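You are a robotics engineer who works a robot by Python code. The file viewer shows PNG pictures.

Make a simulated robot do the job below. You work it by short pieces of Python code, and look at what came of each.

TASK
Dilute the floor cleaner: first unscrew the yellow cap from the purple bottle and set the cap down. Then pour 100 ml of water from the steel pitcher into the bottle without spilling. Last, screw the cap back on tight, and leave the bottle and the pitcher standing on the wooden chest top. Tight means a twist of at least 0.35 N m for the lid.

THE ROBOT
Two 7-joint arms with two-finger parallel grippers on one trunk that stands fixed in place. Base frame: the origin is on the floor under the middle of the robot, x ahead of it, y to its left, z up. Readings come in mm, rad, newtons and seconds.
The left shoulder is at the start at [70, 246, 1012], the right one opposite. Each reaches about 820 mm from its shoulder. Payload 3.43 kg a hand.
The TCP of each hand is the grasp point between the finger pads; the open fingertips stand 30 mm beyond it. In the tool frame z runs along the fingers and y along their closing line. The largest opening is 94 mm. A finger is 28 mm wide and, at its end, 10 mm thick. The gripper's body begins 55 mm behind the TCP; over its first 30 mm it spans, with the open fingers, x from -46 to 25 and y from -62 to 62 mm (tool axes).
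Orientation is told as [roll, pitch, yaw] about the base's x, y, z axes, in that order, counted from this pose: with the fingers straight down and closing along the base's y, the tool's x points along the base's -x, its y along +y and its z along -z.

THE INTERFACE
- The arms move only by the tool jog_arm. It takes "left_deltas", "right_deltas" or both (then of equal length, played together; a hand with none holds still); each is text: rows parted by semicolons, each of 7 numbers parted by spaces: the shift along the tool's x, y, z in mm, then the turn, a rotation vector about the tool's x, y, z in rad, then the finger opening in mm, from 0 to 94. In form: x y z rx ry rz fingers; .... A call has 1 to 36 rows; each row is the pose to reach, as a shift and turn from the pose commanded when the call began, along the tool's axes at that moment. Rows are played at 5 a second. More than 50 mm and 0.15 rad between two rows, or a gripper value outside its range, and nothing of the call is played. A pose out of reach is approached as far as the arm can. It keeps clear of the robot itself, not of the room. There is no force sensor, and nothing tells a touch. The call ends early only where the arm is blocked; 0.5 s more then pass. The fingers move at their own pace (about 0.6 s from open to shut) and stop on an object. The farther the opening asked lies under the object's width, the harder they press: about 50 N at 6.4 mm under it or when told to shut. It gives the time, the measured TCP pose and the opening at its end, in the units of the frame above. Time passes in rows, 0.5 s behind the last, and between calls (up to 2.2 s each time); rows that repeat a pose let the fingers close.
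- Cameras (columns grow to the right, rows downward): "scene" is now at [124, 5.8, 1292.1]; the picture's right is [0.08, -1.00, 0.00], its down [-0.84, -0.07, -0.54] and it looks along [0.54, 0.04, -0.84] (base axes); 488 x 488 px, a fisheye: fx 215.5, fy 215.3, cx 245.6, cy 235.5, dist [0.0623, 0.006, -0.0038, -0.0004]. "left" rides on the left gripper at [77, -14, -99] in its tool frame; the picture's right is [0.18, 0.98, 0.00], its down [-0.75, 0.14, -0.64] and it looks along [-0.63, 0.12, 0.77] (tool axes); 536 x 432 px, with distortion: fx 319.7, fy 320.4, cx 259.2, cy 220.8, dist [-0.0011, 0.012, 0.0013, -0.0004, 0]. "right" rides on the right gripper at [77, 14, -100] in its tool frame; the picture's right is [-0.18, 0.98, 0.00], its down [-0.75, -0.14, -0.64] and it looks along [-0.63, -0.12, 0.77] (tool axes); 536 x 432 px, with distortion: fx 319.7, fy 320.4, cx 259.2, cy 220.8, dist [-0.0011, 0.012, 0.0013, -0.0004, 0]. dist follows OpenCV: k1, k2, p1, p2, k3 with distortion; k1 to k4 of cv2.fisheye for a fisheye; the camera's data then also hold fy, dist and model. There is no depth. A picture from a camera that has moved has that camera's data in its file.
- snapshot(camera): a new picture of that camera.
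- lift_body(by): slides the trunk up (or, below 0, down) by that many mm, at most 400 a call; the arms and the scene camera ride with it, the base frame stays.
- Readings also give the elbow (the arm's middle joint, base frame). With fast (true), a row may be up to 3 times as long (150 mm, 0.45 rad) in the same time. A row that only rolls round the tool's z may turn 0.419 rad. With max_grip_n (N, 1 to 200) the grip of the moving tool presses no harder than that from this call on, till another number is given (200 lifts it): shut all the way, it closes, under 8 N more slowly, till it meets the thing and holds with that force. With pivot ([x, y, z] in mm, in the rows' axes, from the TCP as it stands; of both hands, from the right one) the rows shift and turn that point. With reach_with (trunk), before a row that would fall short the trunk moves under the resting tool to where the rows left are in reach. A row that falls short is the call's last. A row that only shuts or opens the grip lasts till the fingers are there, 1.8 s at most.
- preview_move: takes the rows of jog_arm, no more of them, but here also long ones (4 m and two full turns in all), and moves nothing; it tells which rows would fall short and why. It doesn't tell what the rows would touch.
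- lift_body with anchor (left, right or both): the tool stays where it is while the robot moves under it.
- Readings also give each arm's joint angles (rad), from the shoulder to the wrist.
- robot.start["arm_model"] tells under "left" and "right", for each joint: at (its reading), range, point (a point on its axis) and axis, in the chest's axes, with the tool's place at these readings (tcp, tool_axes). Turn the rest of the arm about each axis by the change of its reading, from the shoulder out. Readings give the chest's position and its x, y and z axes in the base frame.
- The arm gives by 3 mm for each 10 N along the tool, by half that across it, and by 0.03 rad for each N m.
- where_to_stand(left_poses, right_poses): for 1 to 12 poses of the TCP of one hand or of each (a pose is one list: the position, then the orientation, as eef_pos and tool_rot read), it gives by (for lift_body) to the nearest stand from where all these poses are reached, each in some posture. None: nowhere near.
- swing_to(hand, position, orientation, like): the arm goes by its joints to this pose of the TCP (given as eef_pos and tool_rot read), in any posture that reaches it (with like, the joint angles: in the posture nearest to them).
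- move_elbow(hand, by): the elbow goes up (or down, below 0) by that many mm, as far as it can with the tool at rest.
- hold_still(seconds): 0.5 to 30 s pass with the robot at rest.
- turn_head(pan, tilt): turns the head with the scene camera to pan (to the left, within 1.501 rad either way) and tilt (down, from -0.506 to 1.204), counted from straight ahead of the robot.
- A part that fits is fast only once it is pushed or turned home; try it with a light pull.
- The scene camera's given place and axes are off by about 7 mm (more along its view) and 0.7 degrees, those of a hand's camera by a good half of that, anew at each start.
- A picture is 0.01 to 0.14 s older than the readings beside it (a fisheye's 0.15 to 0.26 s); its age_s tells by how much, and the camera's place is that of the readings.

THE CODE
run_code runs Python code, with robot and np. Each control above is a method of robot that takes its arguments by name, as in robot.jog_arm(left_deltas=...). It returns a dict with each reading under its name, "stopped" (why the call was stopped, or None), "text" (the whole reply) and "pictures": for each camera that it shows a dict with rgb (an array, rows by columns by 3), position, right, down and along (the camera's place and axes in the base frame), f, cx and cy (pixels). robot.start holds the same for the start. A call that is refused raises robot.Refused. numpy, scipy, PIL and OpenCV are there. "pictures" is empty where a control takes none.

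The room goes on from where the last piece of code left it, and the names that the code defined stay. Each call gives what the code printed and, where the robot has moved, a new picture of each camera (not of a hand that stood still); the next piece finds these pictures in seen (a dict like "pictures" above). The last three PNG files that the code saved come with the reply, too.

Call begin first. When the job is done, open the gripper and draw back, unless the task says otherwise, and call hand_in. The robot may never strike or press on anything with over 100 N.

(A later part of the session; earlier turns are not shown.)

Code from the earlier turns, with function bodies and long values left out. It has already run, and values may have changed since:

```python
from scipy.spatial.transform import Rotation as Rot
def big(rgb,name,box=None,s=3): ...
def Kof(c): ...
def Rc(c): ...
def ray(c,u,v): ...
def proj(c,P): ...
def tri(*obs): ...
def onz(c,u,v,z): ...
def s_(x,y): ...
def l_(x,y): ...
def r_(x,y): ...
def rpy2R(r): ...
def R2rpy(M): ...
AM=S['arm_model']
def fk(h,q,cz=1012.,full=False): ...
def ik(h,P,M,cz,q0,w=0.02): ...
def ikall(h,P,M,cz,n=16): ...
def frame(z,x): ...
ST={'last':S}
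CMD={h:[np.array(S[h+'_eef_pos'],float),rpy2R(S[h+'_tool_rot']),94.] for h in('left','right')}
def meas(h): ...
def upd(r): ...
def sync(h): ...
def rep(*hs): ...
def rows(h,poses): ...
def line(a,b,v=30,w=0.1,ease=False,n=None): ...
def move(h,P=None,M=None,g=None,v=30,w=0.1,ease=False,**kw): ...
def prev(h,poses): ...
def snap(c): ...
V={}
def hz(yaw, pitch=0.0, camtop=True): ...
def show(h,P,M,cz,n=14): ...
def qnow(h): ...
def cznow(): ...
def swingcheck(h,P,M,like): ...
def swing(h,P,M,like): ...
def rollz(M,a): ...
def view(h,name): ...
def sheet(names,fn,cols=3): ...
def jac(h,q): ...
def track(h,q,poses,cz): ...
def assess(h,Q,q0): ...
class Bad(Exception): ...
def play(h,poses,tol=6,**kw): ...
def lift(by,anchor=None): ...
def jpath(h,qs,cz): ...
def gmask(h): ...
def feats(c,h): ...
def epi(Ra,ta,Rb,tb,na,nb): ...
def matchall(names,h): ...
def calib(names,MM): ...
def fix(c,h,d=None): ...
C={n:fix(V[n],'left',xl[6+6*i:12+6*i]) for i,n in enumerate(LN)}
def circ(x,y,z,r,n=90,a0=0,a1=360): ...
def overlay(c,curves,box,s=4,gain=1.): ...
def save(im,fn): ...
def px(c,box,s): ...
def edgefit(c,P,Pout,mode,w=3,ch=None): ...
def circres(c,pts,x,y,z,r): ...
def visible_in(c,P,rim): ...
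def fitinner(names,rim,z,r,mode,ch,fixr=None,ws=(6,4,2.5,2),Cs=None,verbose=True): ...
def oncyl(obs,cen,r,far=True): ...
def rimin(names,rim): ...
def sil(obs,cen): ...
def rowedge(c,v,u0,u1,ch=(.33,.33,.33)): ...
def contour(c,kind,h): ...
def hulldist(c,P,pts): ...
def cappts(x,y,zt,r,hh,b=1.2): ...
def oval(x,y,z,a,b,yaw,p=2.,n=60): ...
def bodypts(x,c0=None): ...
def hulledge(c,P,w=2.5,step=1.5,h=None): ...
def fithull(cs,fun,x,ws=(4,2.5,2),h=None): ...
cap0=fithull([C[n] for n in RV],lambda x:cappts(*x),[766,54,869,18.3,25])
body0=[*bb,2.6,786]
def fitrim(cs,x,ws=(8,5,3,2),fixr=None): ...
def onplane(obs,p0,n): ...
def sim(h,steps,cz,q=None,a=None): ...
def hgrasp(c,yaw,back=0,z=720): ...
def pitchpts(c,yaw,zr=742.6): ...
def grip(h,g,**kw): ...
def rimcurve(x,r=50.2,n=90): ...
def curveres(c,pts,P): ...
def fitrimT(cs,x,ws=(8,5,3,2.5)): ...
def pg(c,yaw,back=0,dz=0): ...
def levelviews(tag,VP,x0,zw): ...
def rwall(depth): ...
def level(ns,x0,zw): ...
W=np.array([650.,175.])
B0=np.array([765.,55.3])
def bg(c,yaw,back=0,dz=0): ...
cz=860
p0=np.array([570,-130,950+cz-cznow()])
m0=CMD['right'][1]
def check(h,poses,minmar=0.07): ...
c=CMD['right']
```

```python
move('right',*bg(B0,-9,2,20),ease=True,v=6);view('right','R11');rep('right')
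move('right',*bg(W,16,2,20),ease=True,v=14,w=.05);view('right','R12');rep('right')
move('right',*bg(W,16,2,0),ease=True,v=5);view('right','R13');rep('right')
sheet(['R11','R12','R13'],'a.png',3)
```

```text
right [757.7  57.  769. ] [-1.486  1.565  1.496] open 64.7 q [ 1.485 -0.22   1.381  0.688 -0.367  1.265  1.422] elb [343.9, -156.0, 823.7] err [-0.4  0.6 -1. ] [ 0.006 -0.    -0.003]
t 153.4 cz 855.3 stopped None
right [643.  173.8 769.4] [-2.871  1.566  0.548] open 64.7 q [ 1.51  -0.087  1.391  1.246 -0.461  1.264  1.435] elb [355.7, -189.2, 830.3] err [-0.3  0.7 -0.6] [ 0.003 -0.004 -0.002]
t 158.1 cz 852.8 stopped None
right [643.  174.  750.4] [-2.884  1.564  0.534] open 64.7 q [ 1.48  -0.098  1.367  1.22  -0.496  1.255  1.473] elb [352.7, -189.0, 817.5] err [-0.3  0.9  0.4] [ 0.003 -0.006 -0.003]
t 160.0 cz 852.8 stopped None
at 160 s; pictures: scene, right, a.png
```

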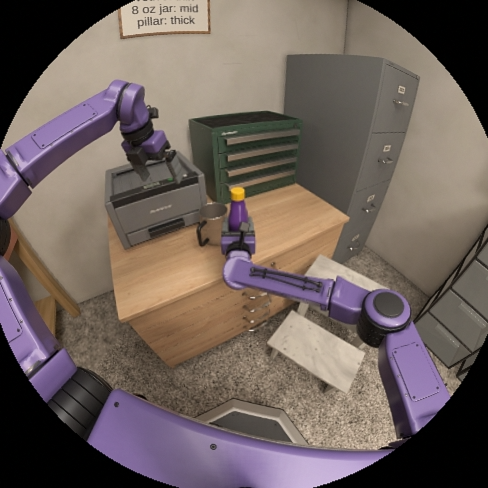

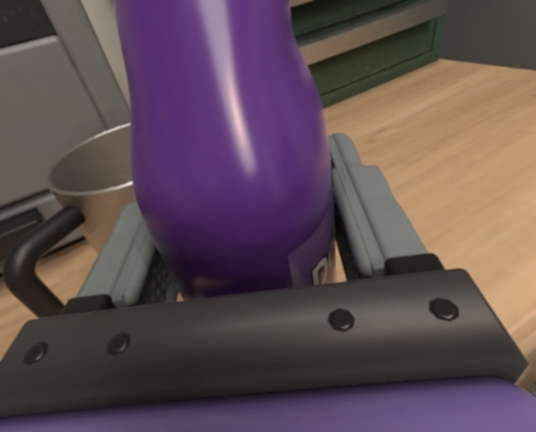

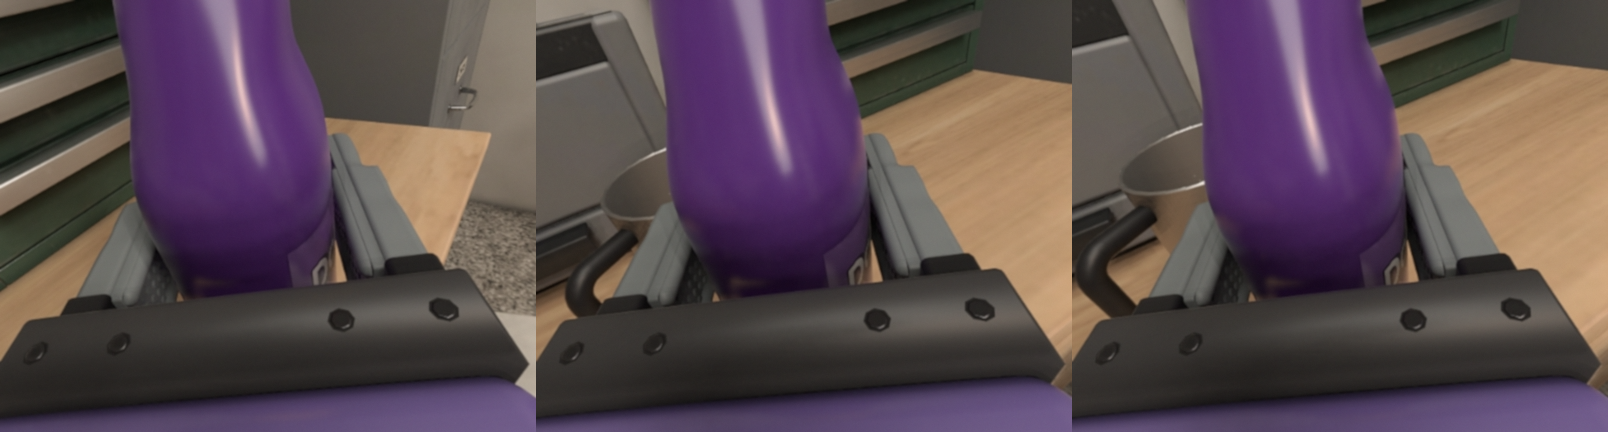

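```python
c=CMD['right'];play('right',[(c[0],c[1],g) for g in(58,62,66,72,82,94,94)])
lift(975-cznow(),'right');rep()
sim('right',[bg(W,10,2)],cznow())
sim('left',[([600,230,1040],hz(0,60)),([640,185,985],hz(-10,75)),([*W,925],hz(0,90)),([*W,879],hz(0,90))],cznow());
```

```text
left [ 548.   350.6 1085.9] [-0.002  0.353 -3.136] open 93.8 q [ 2.805  0.731  0.595  1.403  1.698  1.723 -0.216] elb [167.5, 426.9, 1177.6] err [0. 0. 0.] [0. 0. 0.]
right [642.1 173.6 750.8] [-3.043  1.565  0.376] open 93.5 q [ 1.271 -0.206  1.22   0.963 -0.688  1.197  1.721] elb [332.2, -156.2, 882.1] err [-1.2  0.5  0.8] [ 0.002 -0.005 -0.002]
t 164.5 cz 973.7 stopped None
[643. 174. 750.] [ 1.25 -0.28  1.23  0.87 -0.66  1.29  1.65] mar 0.12(j2) step 0.05 j6 1.24 sv 0.26 elb [ 323. -140.  879.]
[ 600  230 1040] [2.63 0.6  0.75 1.53 1.69 1.35 0.25] mar 0.17(j1) step 0.09 j6 1.35 sv 0.33 elb [ 212.  393. 1181.]
[640 185 985] [ 2.34  0.36  0.81  1.13  1.84  1.56 -0.15] mar 0.37(j1) step 0.12 j6 1.36 sv 0.27 elb [ 285.  329. 1152.]
[650. 175. 925.] [ 2.12  0.16  0.72  0.76  1.87  1.86 -0.24] mar 0.56(j2) step 0.11 j6 1.58 sv 0.17 elb [ 329.  272. 1104.]
[650. 175. 879.] [ 2.07  0.2   0.74  0.86  1.88  1.72 -0.14] mar 0.57(j2) step 0.07 j6 1.72 sv 0.18 elb [ 333.  283. 1093.]
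at 165 s; pictures: scene, right, left
```

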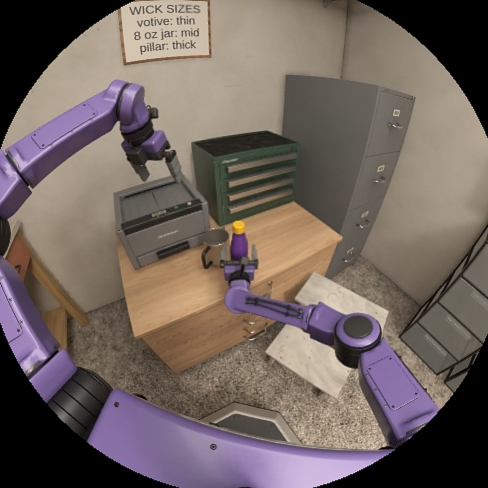

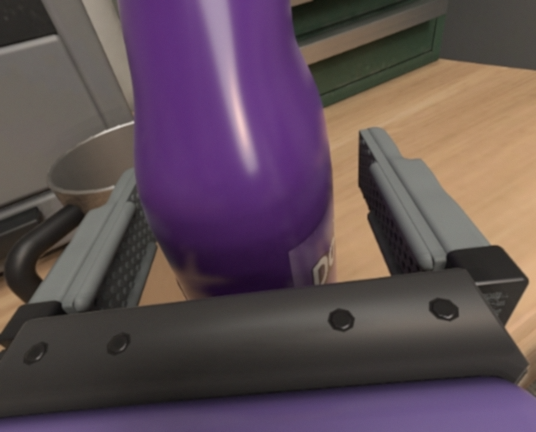

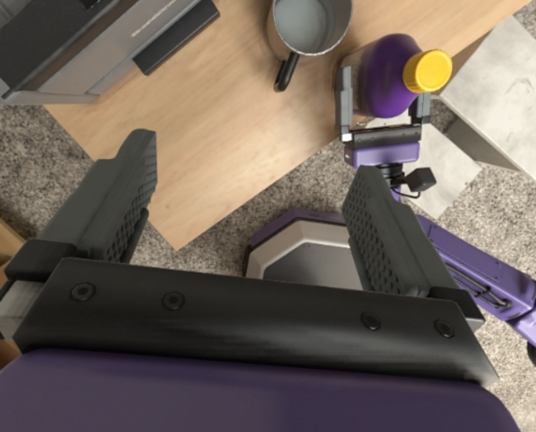

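```python
move('right',*bg(W,11,2),ease=True,w=.04)
c=CMD['right'];play('right',[(c[0],c[1],g) for g in(84,76,70,66,63,60,57,54,54)]);grip('right',0);rep('right')
ns=[]
for i,(p,m) in enumerate([([600,230,1040],hz(0,60)),([630,185,960],hz(-10,62)),([*W,925],hz(0,90)),([*W,925],hz(-90,90))]):
    move('left',p,m,ease=True,v=20,w=.1);upd(robot.hold_still(seconds=.5));n='K%d'%i;view('left',n);C[n]=fix(V[n],'left');ns.append(n)
rep('left')
cap1=fithull([C[n] for n in ns],lambda x:cappts(*x),[*W,870.5,19.2,24],ws=(7,4,2.5,2),h='left')
def cropc(c,P,curves,hw=70,s=3,gain=1.):
    uv=proj(c,P)[0].astype(int);return overlay(c,curves,(uv[0]-hw,uv[1]-hw,uv[0]+hw,uv[1]+hw),s,gain)
save(np.hstack([cropc(C[n],cap1[:3],[cappts(*cap1)]) for n in ns]),'a.png')
```

```text
right [643.  173.6 750.7] [-3.091  1.565  0.241] open 63.5 q [ 1.258 -0.26   1.223  0.902 -0.667  1.278  1.663] elb [328.1, -144.4, 880.0] err [-0.1 -0.1  0.7] [ 0.001 -0.006 -0.002]
t 168.6 cz 973.6 stopped None
left [649.8 172.9 927.2] [0.003 0.002 1.569] open 93.8 q [ 2.082  0.185  0.831  0.763  1.754  1.897 -1.803] elb [332.6, 277.0, 1099.5] err [-0.2 -2.1  2.2] [-0.002  0.003 -0.002]
t 183.0 cz 974.5 stopped None
[651.853 175.691 871.156  19.305  23.269] med 0.32
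at 183 s; pictures: scene, right, left, a.png
```

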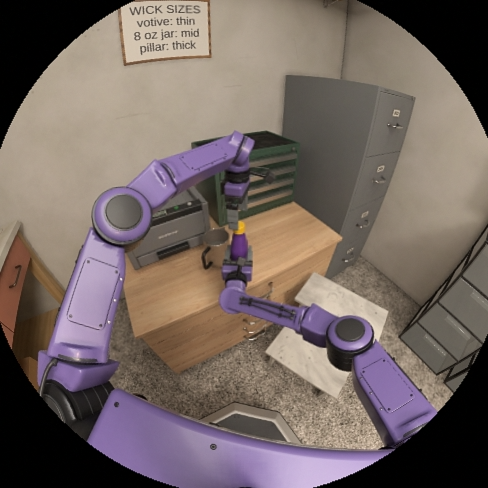

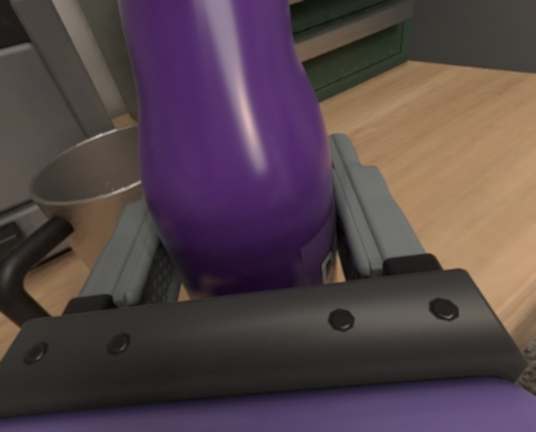

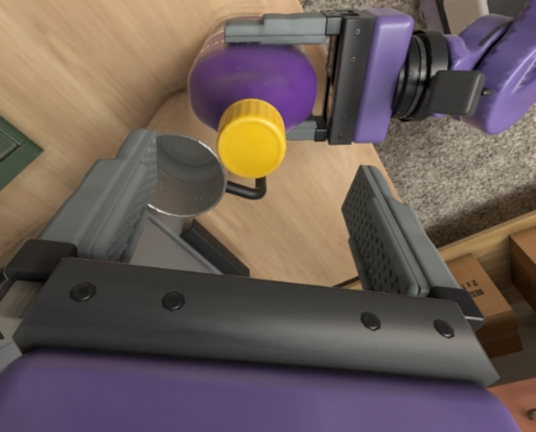

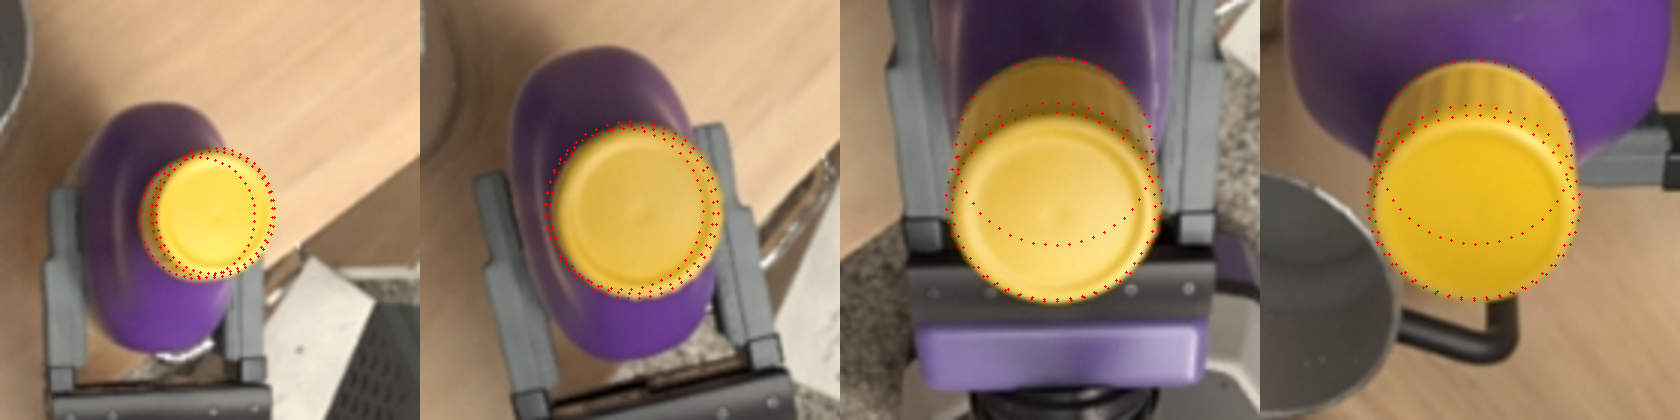

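```python
def yawnow(h='left'):
    x=CMD[h][1][:,0];return np.degrees(np.arctan2(x[1],x[0]))
def spin(y0,y1,dz=0,step=10,g=None,**kw):
    c=CMD['left'];n=max(1,int(np.ceil(abs(y1-y0)/step)))
    ps=[(c[0]+[0,0,dz*k/n],Rot.from_rotvec([0,0,np.radians((y1-y0)*k/n)]).as_matrix()@c[1],c[2] if g is None else g) for k in range(1,n+1)]
    # rows are rotation vectors from the call's start: keep each call under 170 deg
    per=max(1,int(165/abs((y1-y0)/n)))
    for i in range(0,n,per): r=play('left',ps[i:i+per],**kw)
    return r
spin(-90,90,step=15);upd(robot.hold_still(seconds=.5));view('left','K4');C['K4']=fix(V['K4'],'left');rep('left')
spin(90,-145,step=15);upd(robot.hold_still(seconds=.5));view('left','K5');C['K5']=fix(V['K5'],'left');rep('left')
for n in('K2','K3','K4','K5'): fithull([C[n]],lambda x:cappts(x[0],x[1],871,x[2],x[3]),[*cap1[:2],19.3,23.5],h='left')
cap1=fithull([C[n] for n in('K2','K3','K4','K5')],lambda x:cappts(*x),cap1,h='left')
```

```text
left [649.3 170.  925.7] [-0.002 -0.005 -1.576] open 93.8 q [2.138 0.127 0.648 0.766 1.967 1.836 1.316] elb [326.2, 265.0, 1110.5] err [-0.7 -5.   0.7] [-0.005  0.002 -0.005]
t 187.5 cz 974.1 stopped None
left [649.6 172.1 925.5] [0.003 0.003 0.606] open 93.8 q [ 2.07   0.187  0.866  0.757  1.714  1.911 -2.763] elb [332.9, 276.1, 1096.1] err [-0.4 -2.9  0.5] [ 0.001  0.004 -0.005]
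t 192.2 cz 976.2 stopped None
[651.507 175.646  19.168  25.003] med 0.18
[651.94  175.597  19.408  21.848] med 0.21
[653.083 173.31   19.037  24.747] med 0.19
[653.805 175.922  19.273  23.063] med 0.21
[652.72  174.959 874.239  18.655  24.362] med 0.4
at 192 s; pictures: scene, left
```

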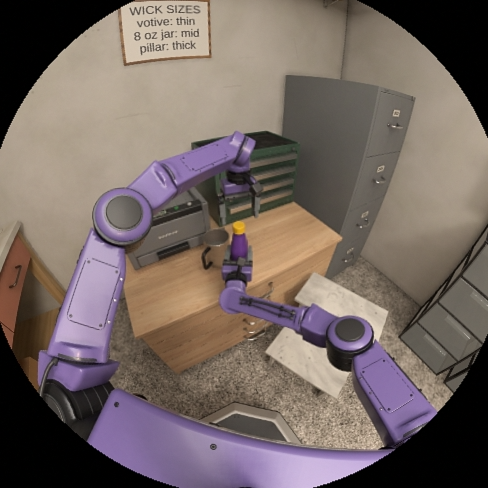

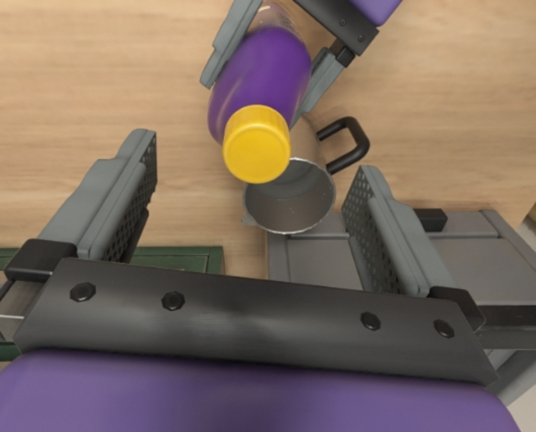

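```python
CAP=np.array([652.5,175.0])
def servo(h,P,n=2,tol=0.8,**kw):
    for i in range(n):
        e=np.array(P)-meas(h)[0]
        if np.abs(e).max()<tol: break
        move(h,CMD[h][0]+e*0.8,**kw)
grip('left',62)
move('left',[CAP[0]+.4,CAP[1]+2.9,900],ease=True,v=10);servo('left',[*CAP,900]);rep('left')
move('left',CMD['left'][0]-[0,0,20],ease=True,v=6);servo('left',[*CAP,880]);rep('left');view('left','K6')
c=CMD['left'];play('left',[(c[0],c[1],g) for g in(54,48,44,41,38,35,32,32)]);grip('left',0);rep();view('left','K7')
save(np.hstack([overlay(fix(V[n],'left'),[cappts(*CAP,871.5,19.2,24)],(140,90,400,300),3) for n in('K6','K7')]),'a.png')
```

```text
left [653.  174.9 900.8] [0.003 0.005 0.606] open 61.8 q [ 2.033  0.209  0.876  0.792  1.714  1.845 -2.717] elb [335.3, 284.1, 1088.8] err [ 0.3 -2.1  2. ] [-0.     0.006 -0.005]
t 194.8 cz 976.2 stopped None
left [652.3 173.7 879.4] [0.003 0.005 0.606] open 61.8 q [ 2.023  0.22   0.852  0.836  1.752  1.777 -2.674] elb [339.7, 289.2, 1086.4] err [-0.3 -2.8  0.8] [-0.     0.006 -0.005]
t 197.8 cz 975.8 stopped None
left [652.5 174.  879.1] [0.002 0.005 0.606] open 37.7 q [ 2.021  0.22   0.852  0.833  1.752  1.777 -2.676] elb [339.7, 289.2, 1086.4] err [-0.1 -2.5  0.5] [-0.001  0.005 -0.005]
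right [643.1 173.5 750.7] [-3.03   1.565  0.305] open 63.5 q [ 1.253 -0.264  1.222  0.895 -0.668  1.274  1.669] elb [325.7, -144.4, 877.9] err [-0.  -0.2  0.7] [ 0.002 -0.006  0.001]
t 200.3 cz 975.8 stopped None
at 200 s; pictures: scene, right, left, a.png
```

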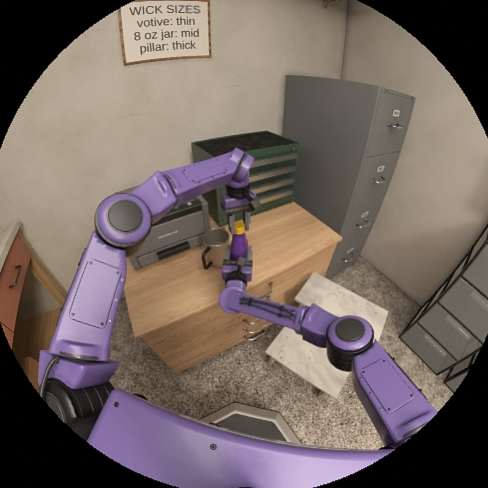

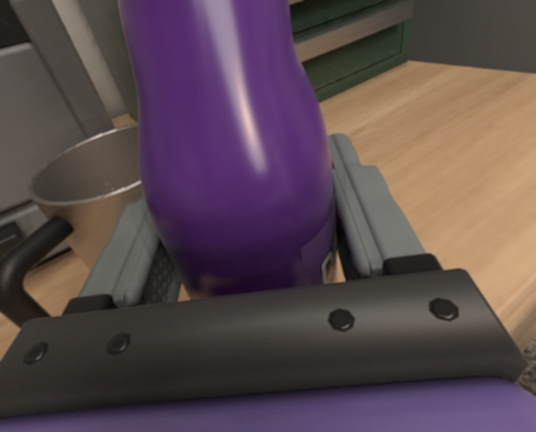

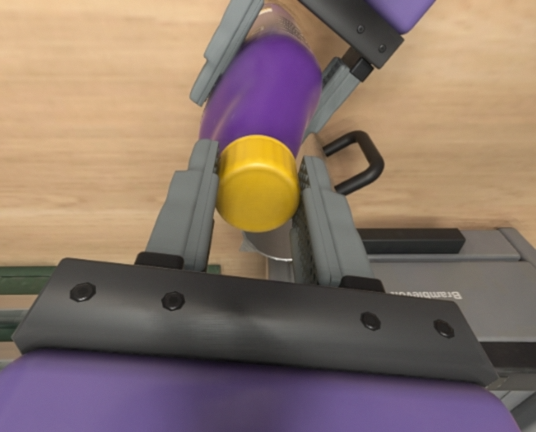

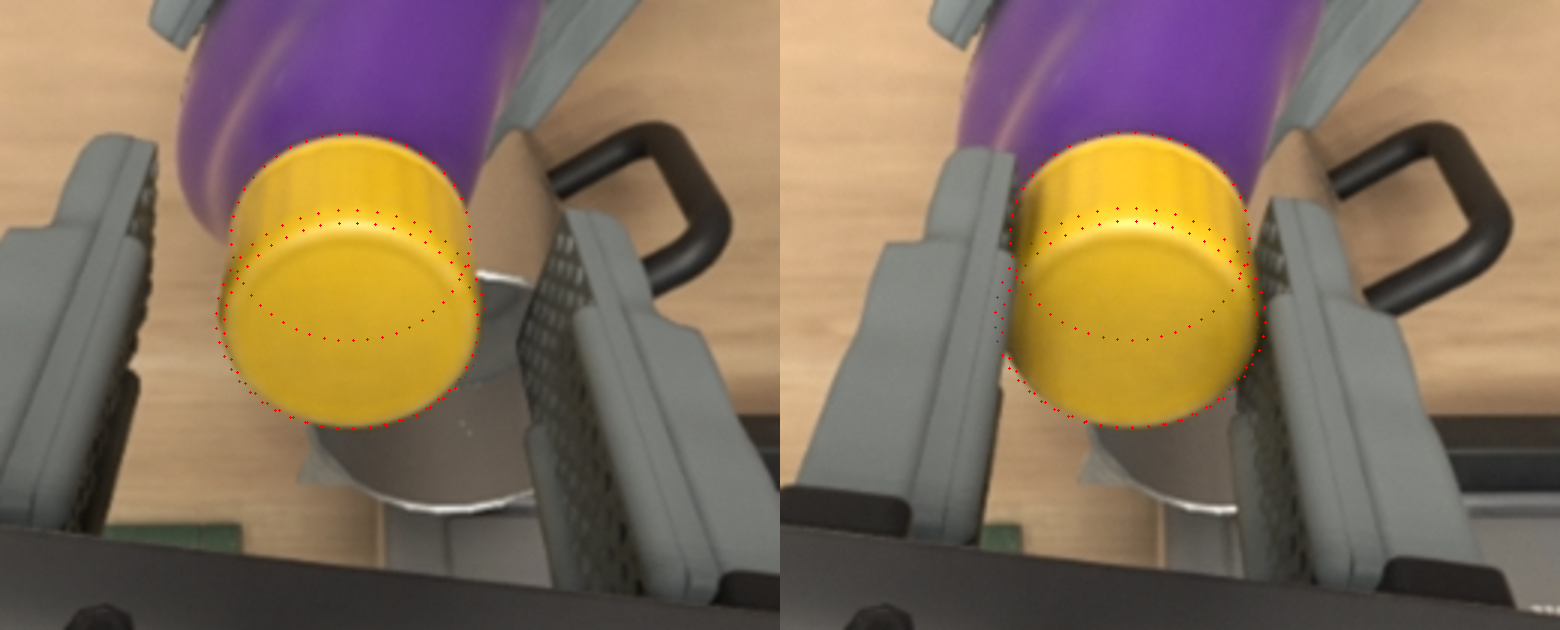

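```python
def twist():
    o=[]
    for h in('left','right'):
        p,m=meas(h);o.append('%s dp %s drot %s op %.1f'%(h[0],(p-CMD[h][0]).round(1),(Rot.from_matrix(m@CMD[h][1].T).as_rotvec()*1000).round(0),ST['last'][h+'_opening']))
    print('yaw %.0f z %.1f j7 %.3f |'%(yawnow(),meas('left')[0][2],qnow('left')[6]),' | '.join(o))
twist();ims=[]
for i,d in enumerate((1,1,1,2,5,10,20)):
    spin(0,d,dz=d/360*3,step=4);twist()
    if i in(3,6): view('left','U%d'%i);ims.append(overlay(V['U%d'%i],[],(160,40,360,260),3))
save(np.hstack([overlay(V['K7'],[],(160,40,360,260),3)]+ims),'a.png')
```

```text
yaw -145 z 879.1 j7 -2.676 | l dp [-0.1 -2.5  0.5] drot [-1.  5. -5.] op 37.7 | r dp [-0.  -0.2  0.7] drot [ 2. -6.  1.] op 63.5
yaw -144 z 879.1 j7 -2.667 | l dp [-0.1 -2.5  0.5] drot [ -1.   3. -12.] op 37.7 | r dp [-0.  -0.4  0.7] drot [ 1. -5.  7.] op 63.5
yaw -143 z 879.1 j7 -2.656 | l dp [-0.3 -2.5  0.4] drot [ -1.   3. -21.] op 37.7 | r dp [-0.1 -0.4  0.7] drot [ 1. -6. 13.] op 63.5
yaw -142 z 879.1 j7 -2.641 | l dp [-0.4 -2.4  0.4] drot [ -2.   2. -24.] op 37.7 | r dp [-0.2 -0.4  0.6] drot [ 1. -6. 19.] op 63.5
yaw -140 z 879.2 j7 -2.608 | l dp [-0.2 -3.   0.5] drot [  3.   5. -25.] op 37.7 | r dp [-0.5 -0.3  1.3] drot [ 2. -4. 19.] op 63.5
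yaw -135 z 879.2 j7 -2.517 | l dp [-0.2 -3.2  0.5] drot [  0.   4. -23.] op 37.7 | r dp [-0.5 -0.4  1.3] drot [ 4. -5. 19.] op 63.5
yaw -125 z 879.4 j7 -2.334 | l dp [ 0.  -2.8  0.6] drot [ -1.   4. -15.] op 37.7 | r dp [-0.3  0.1  1.3] drot [ 2. -3.  9.] op 63.5
yaw -105 z 879.4 j7 -1.977 | l dp [-0.4 -2.7  0.4] drot [-2.  3. -3.] op 37.7 | r dp [ 0.4 -1.6  0.1] drot [ 2. -4.  1.] op 63.5
at 206 s; pictures: scene, right, left, a.png
```

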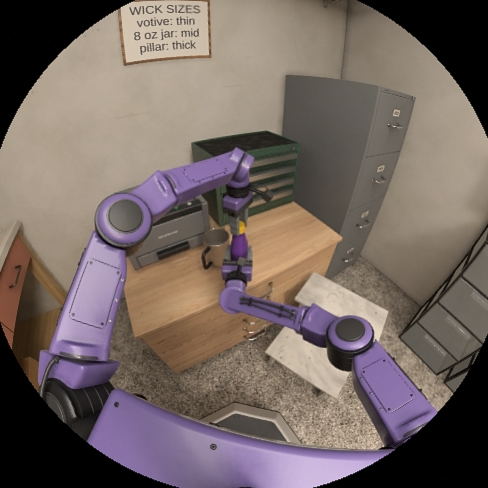

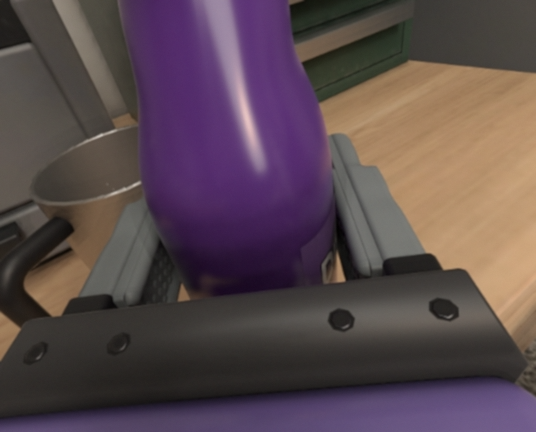

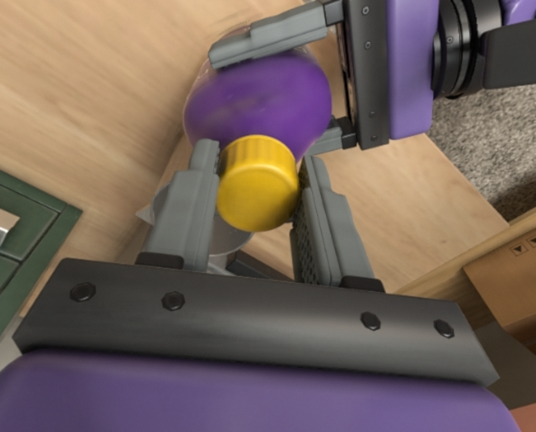

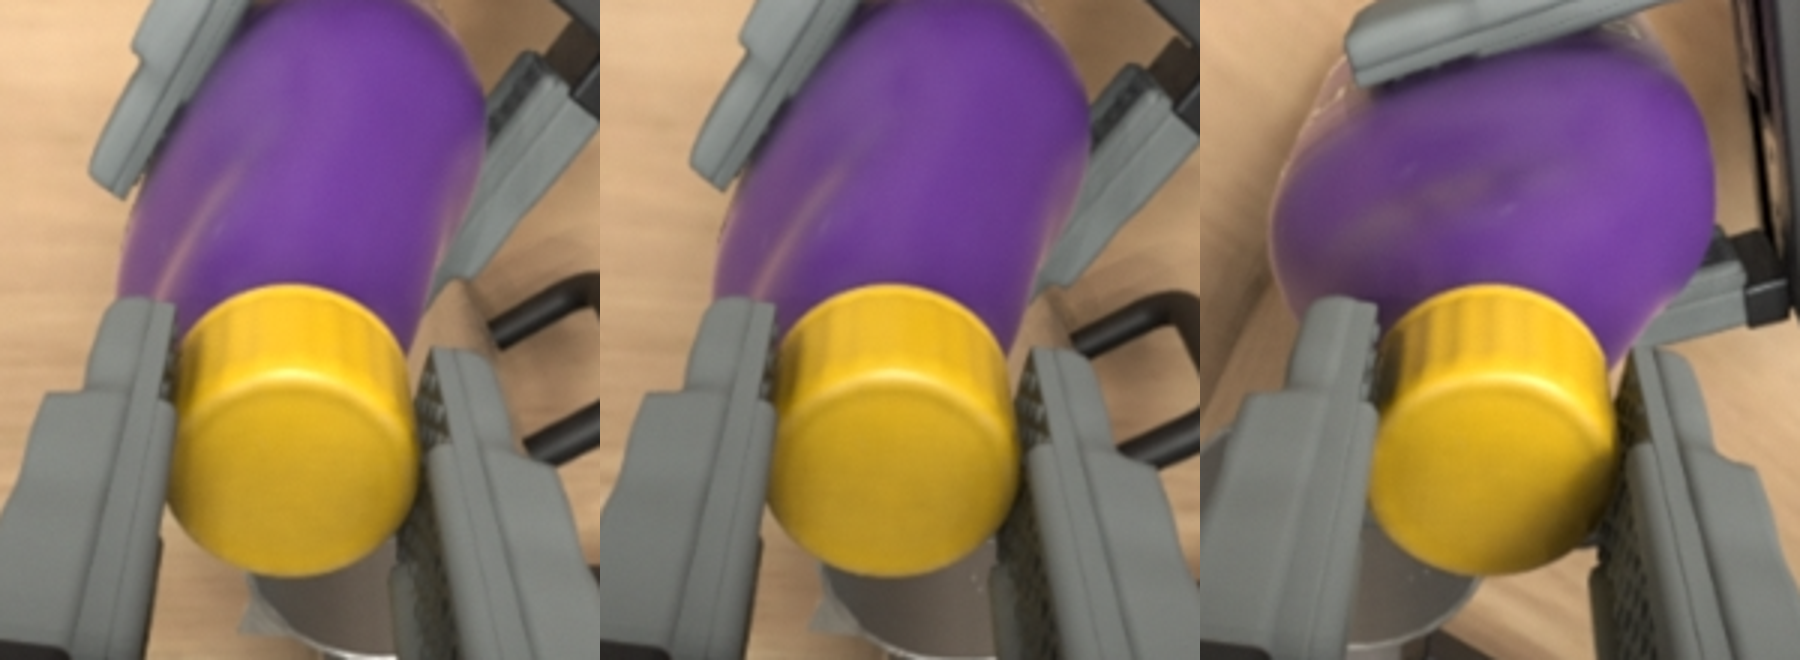

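```python
for i in range(6):
    spin(0,45,dz=45/360*3,step=10);twist()
view('left','U7')
for i in range(2):
    move('left',CMD['left'][0]+[0,0,2]);twist()
view('left','U8');V['Us']=snap('scene')
save(np.hstack([overlay(V[n],[],(160,40,360,260),3) for n in('U7','U8')]),'a.png')
```

```text
yaw -60 z 879.9 j7 -1.196 | l dp [-0.3 -2.7  0.6] drot [-3.  3. -1.] op 37.7 | r dp [-0.  -1.8  0.1] drot [ 1. -4.  3.] op 63.5
yaw -15 z 880.0 j7 -0.412 | l dp [ 1.  -2.3  0.3] drot [ 1. -0. -5.] op 37.7 | r dp [-0.1 -2.1  0.1] drot [ 3. -5.  3.] op 63.5
yaw 30 z 881.2 j7 0.365 | l dp [-0.4 -1.8  1.1] drot [ 3.  2. -0.] op 37.7 | r dp [ 0.1 -2.   0.1] drot [ 2. -4.  1.] op 63.5
yaw 75 z 881.7 j7 1.140 | l dp [-0.8 -1.7  1.2] drot [ 3. -2. -2.] op 37.7 | r dp [ 0.2 -2.1  0.1] drot [ 3. -4. -1.] op 63.5
yaw 120 z 882.9 j7 1.918 | l dp [ 1.5 -1.3  2.1] drot [ 5.  2. -2.] op 37.7 | r dp [-0.4 -1.5  1.5] drot [ 3. -4.  2.] op 63.5
yaw 165 z 883.0 j7 2.683 | l dp [ 1.4 -1.6  1.8] drot [ 1.  5. -2.] op 37.7 | r dp [-0.3 -1.3  1.5] drot [ 2. -3.  2.] op 63.5
yaw 165 z 884.3 j7 2.679 | l dp [ 0.1 -0.4  1.1] drot [-1.  5. -2.] op 37.7 | r dp [-0.4 -1.2  1.5] drot [ 2. -5.  0.] op 63.5
yaw 165 z 886.9 j7 2.674 | l dp [ 0.5 -3.   1.7] drot [-1.  5. -2.] op 37.7 | r dp [-0.4 -1.1  1.5] drot [ 2. -8.  2.] op 63.5
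at 217 s; pictures: scene, right, left, a.png
```

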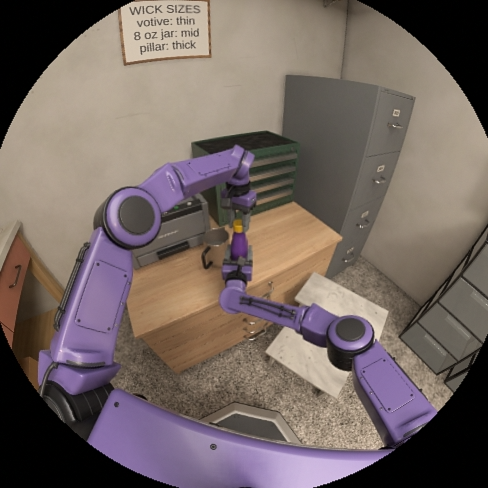

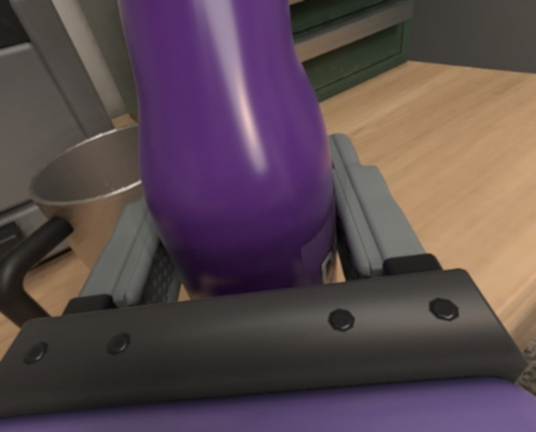

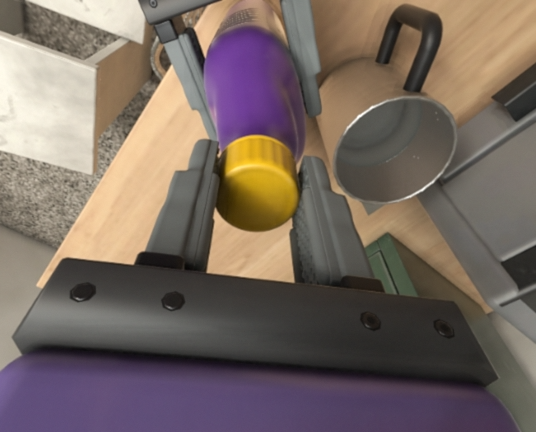

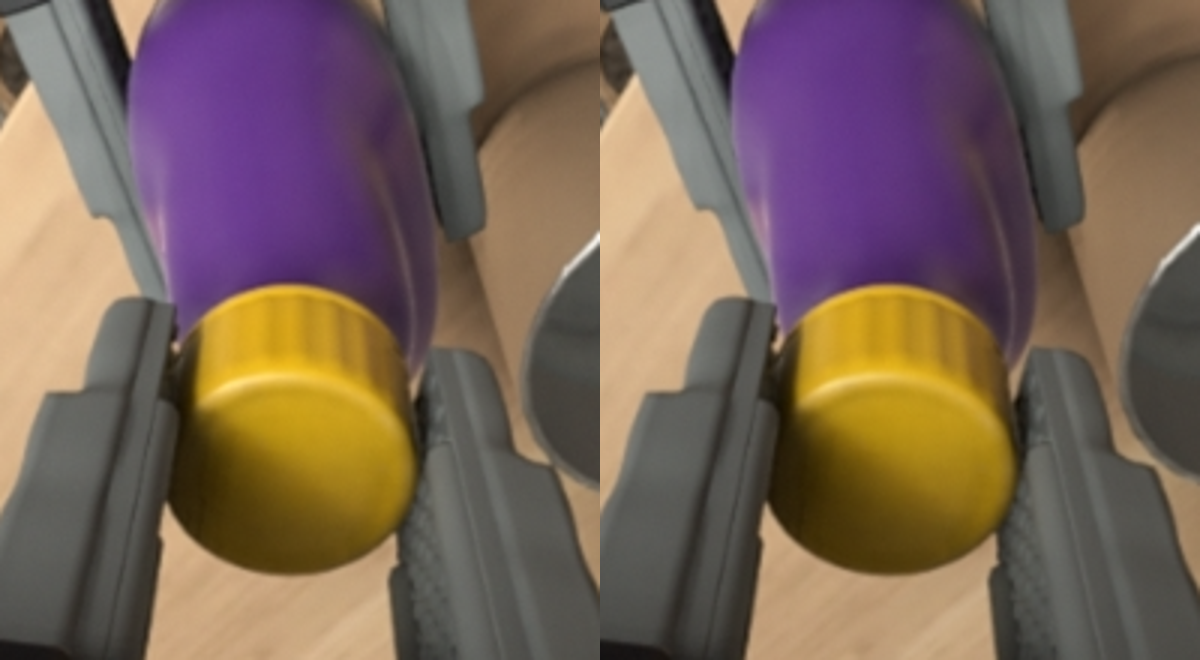

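```python
move('left',CMD['left'][0]+[0,0,5],v=2.5);twist()
assert meas('left')[0][2]>890.5 and meas('right')[0][2]<752.5
move('left',CMD['left'][0]+[0,0,35],v=6,ease=True);twist();view('left','N0')
spin(165,60,step=15);upd(robot.hold_still(seconds=.5));view('left','N1')
spin(60,-30,step=15);upd(robot.hold_still(seconds=.5));view('left','N2');rep('left')
V['Ns']=snap('scene')
save(np.hstack([overlay(V[n],[],(170,40,350,260),3) for n in('N0','N1','N2')]),'a.png')
```

```text
yaw 165 z 892.3 j7 2.669 | l dp [-1.3 -2.   2.1] drot [ 1.  3. -2.] op 37.7 | r dp [-0.4 -1.1  1.5] drot [ 1. -6.  3.] op 63.5
yaw 165 z 926.2 j7 2.590 | l dp [-0.1 -1.7  1. ] drot [-1.  3. -2.] op 37.7 | r dp [-0.4 -1.1  1.5] drot [ 1. -5.  1.] op 63.5
left [651.8 174.  926.5] [ 0.006 -0.003  2.622] open 37.7 q [ 2.087  0.162  0.782  0.735  1.805  1.895 -0.775] elb [334.4, 270.5, 1102.0] err [-0.8 -2.5  1.3] [-0.004  0.006  0.004]
t 224.2 cz 975.5 stopped None
at 224 s; pictures: scene, left, a.png
```

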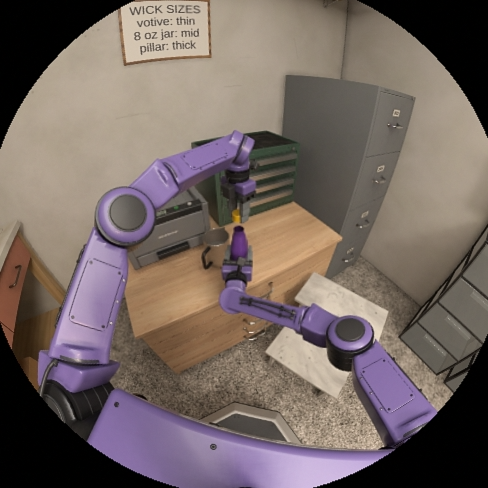

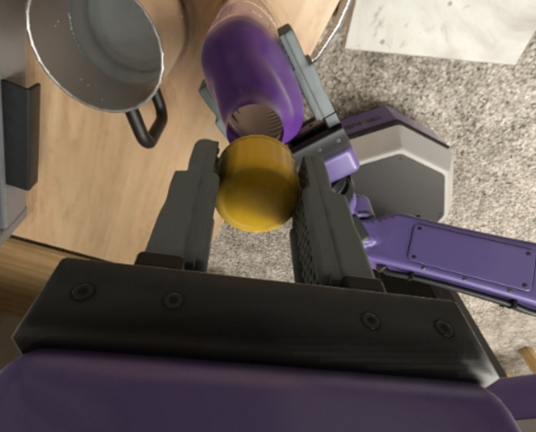

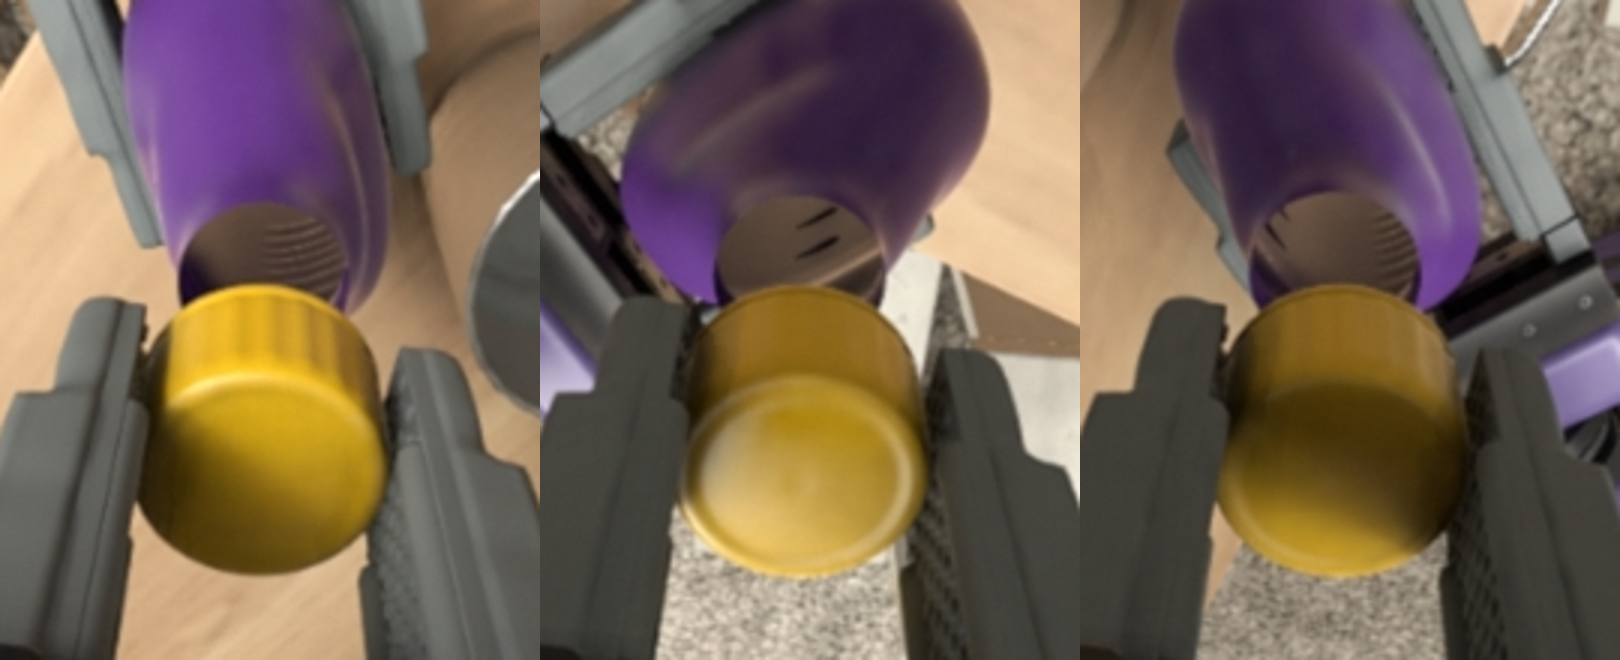

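```python
CP=np.array([455.,470.])
st=[([530,360,900],hz(-35,90)),([*CP,760],hz(-40,90)),([*CP,665],hz(-40,90))]
sim('left',st,cznow())
for p,m in st[:2]: move('left',p,m,ease=True,v=22)
upd(robot.hold_still(seconds=.5));view('left','N3');rep('left')
```

```text
[530 360 900] [ 2.52  0.85  0.57  1.55  1.63  1.7  -0.77] mar 0.45(j1) step 0.11 j6 1.69 sv 0.17 elb [ 209.  453. 1126.]
[455. 470. 760.] [ 2.67  1.28  0.23  1.75  1.34  1.52 -0.89] mar 0.30(j1) step 0.06 j6 1.52 sv 0.22 elb [ 136.  522. 1041.]
[455. 470. 665.] [ 2.28  1.23  0.35  1.68  1.43  1.2  -0.77] mar 0.33(j1) step 0.12 j6 1.20 sv 0.22 elb [ 169.  516. 1024.]
left [454.6 467.7 762.9] [ 0.002 -0.001  2.441] open 37.7 q [ 2.707  1.236  0.164  1.759  1.407  1.471 -0.88 ] elb [138.1, 518.6, 1054.8] err [-0.4 -2.3  2.9] [-0.001  0.002 -0.002]
t 231.3 cz 975.9 stopped None
at 231 s; pictures: scene, right, left
```

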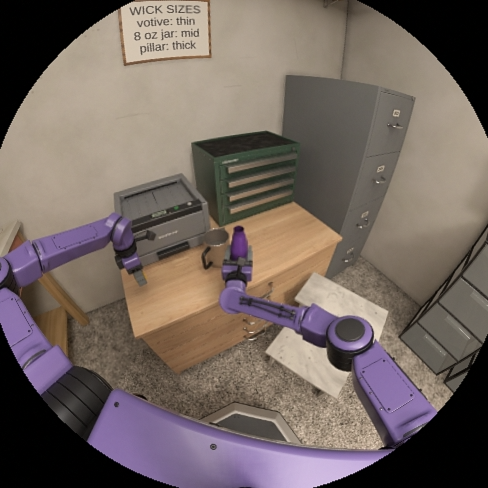

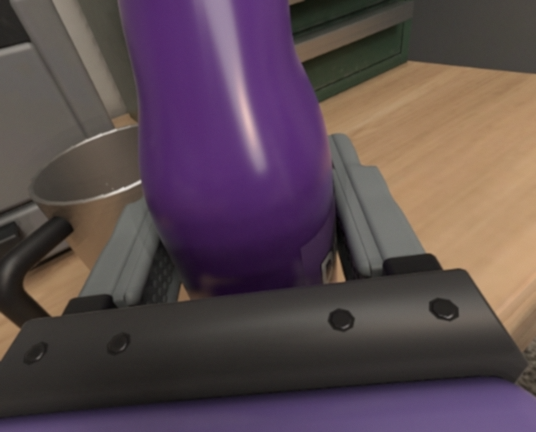

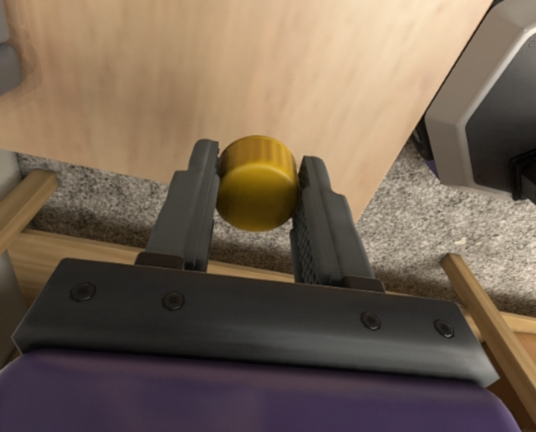

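```python
c3=fix(V['N3'],'left');print([onz(c3,*p,618) for p in((0,148),(165,184),(360,215),(490,5))])
move('left',[*CP,658],ease=True,v=14);twist()
for k in range(9):
    move('left',CMD['left'][0]-[0,0,1.5]);twist()
    if meas('left')[0][2]-CMD['left'][0][2]>3.6 or meas('left')[0][2]<647.5: break
```

```text
[array([520.1, 678.5, 618. ]), array([423.3, 583. , 618. ]), array([297.4, 438.9, 618. ]), array([424.9, 310.9, 618. ])]
yaw -40 z 657.4 j7 -0.752 | l dp [-2.3 -2.8 -0.6] drot [ 0.  4. -2.] op 37.7 | r dp [-0.6 -1.1  1.5] drot [ 1. -4.  0.] op 63.5
yaw -40 z 658.1 j7 -0.752 | l dp [-1.5 -3.9  1.6] drot [-2.  3. -2.] op 37.7 | r dp [-0.6 -1.   1.4] drot [ 1. -7.  3.] op 63.5
yaw -40 z 655.3 j7 -0.752 | l dp [-2.1 -0.6  0.3] drot [-2.  3. -2.] op 37.7 | r dp [-0.6 -1.1  1.4] drot [ 1. -6.  1.] op 63.5
yaw -40 z 653.9 j7 -0.754 | l dp [-0.9 -1.4  0.4] drot [-1.  5. -2.] op 37.7 | r dp [-0.6 -1.   1.4] drot [ 0. -4.  1.] op 63.5
yaw -40 z 652.8 j7 -0.749 | l dp [-2.  -1.5  0.8] drot [-1.  2. -2.] op 37.7 | r dp [-0.6 -1.1  1.4] drot [ 1. -4.  2.] op 63.5
yaw -40 z 652.4 j7 -0.745 | l dp [-1.7 -1.8  1.9] drot [ 0.  4. -2.] op 37.7 | r dp [-0.5 -1.1  1.5] drot [ 1. -5.  0.] op 63.5
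yaw -40 z 652.1 j7 -0.749 | l dp [-1.3 -2.6  3.1] drot [-1.  2. -2.] op 37.7 | r dp [-0.6 -1.3  1.5] drot [ 3. -5.  4.] op 63.5
yaw -40 z 652.0 j7 -0.747 | l dp [-1.1 -2.5  4.5] drot [-1.  2. -2.] op 37.7 | r dp [-0.6 -1.3  1.5] drot [ 2. -3.  2.] op 63.5
at 237 s; pictures: scene, right, left
```

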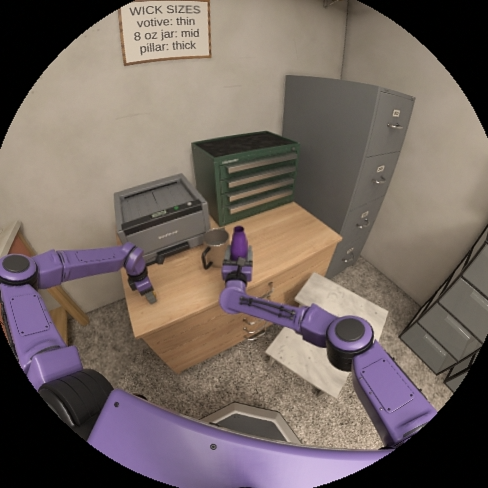

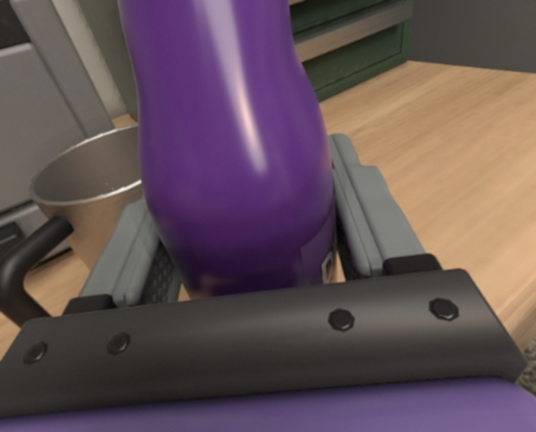

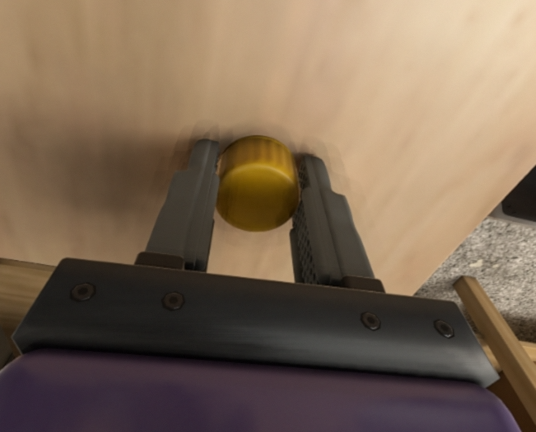

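```python
move('left',CMD['left'][0]+[0,0,3]);twist();CAPSET=(meas('left')[0].copy(),CMD['left'][0].copy(),CMD['left'][1].copy());view('left','N4')
c=CMD['left'];play('left',[(c[0],c[1],g) for g in(30,35,39,44,52,64,64)]);view('left','N5')
move('left',CMD['left'][0]+[0,0,50],ease=True,v=10);view('left','N6')
move('left',[470,450,860],ease=True,v=25)
RHOLD=[CMD['right'][0].copy(),CMD['right'][1].copy()]
c=CMD['right'];play('right',[(c[0],c[1],g) for g in(56,60,64,68,74,84,94,94)])
move('right',*bg(W,11,100),ease=True,v=14);rep();view('right','N7')
sheet(['N5','N6','N7'],'a.png')
```

```text
yaw -40 z 652.0 j7 -0.749 | l dp [-1.  -2.5  1.5] drot [-1.  2. -2.] op 37.7 | r dp [-0.6 -1.   1.4] drot [ 1. -6.  2.] op 63.5
left [470.8 449.  860. ] [ 0.004 -0.001  2.441] open 64.3 q [ 2.805  1.108  0.255  1.712  1.48   1.686 -0.969] elb [139.2, 499.7, 1090.9] err [ 0.8 -1.   0. ] [-0.002  0.003 -0.002]
right [547.4 155.1 750.8] [ 2.895  1.565 -0.052] open 94.1 q [ 1.339 -0.129  1.122  1.389 -0.77   1.723  1.491] elb [344.8, -180.7, 899.1] err [0.5 0.1 0.8] [-0.    -0.006  0.003]
t 253.4 cz 975.9 stopped None
at 253 s; pictures: scene, right, left, a.png
```

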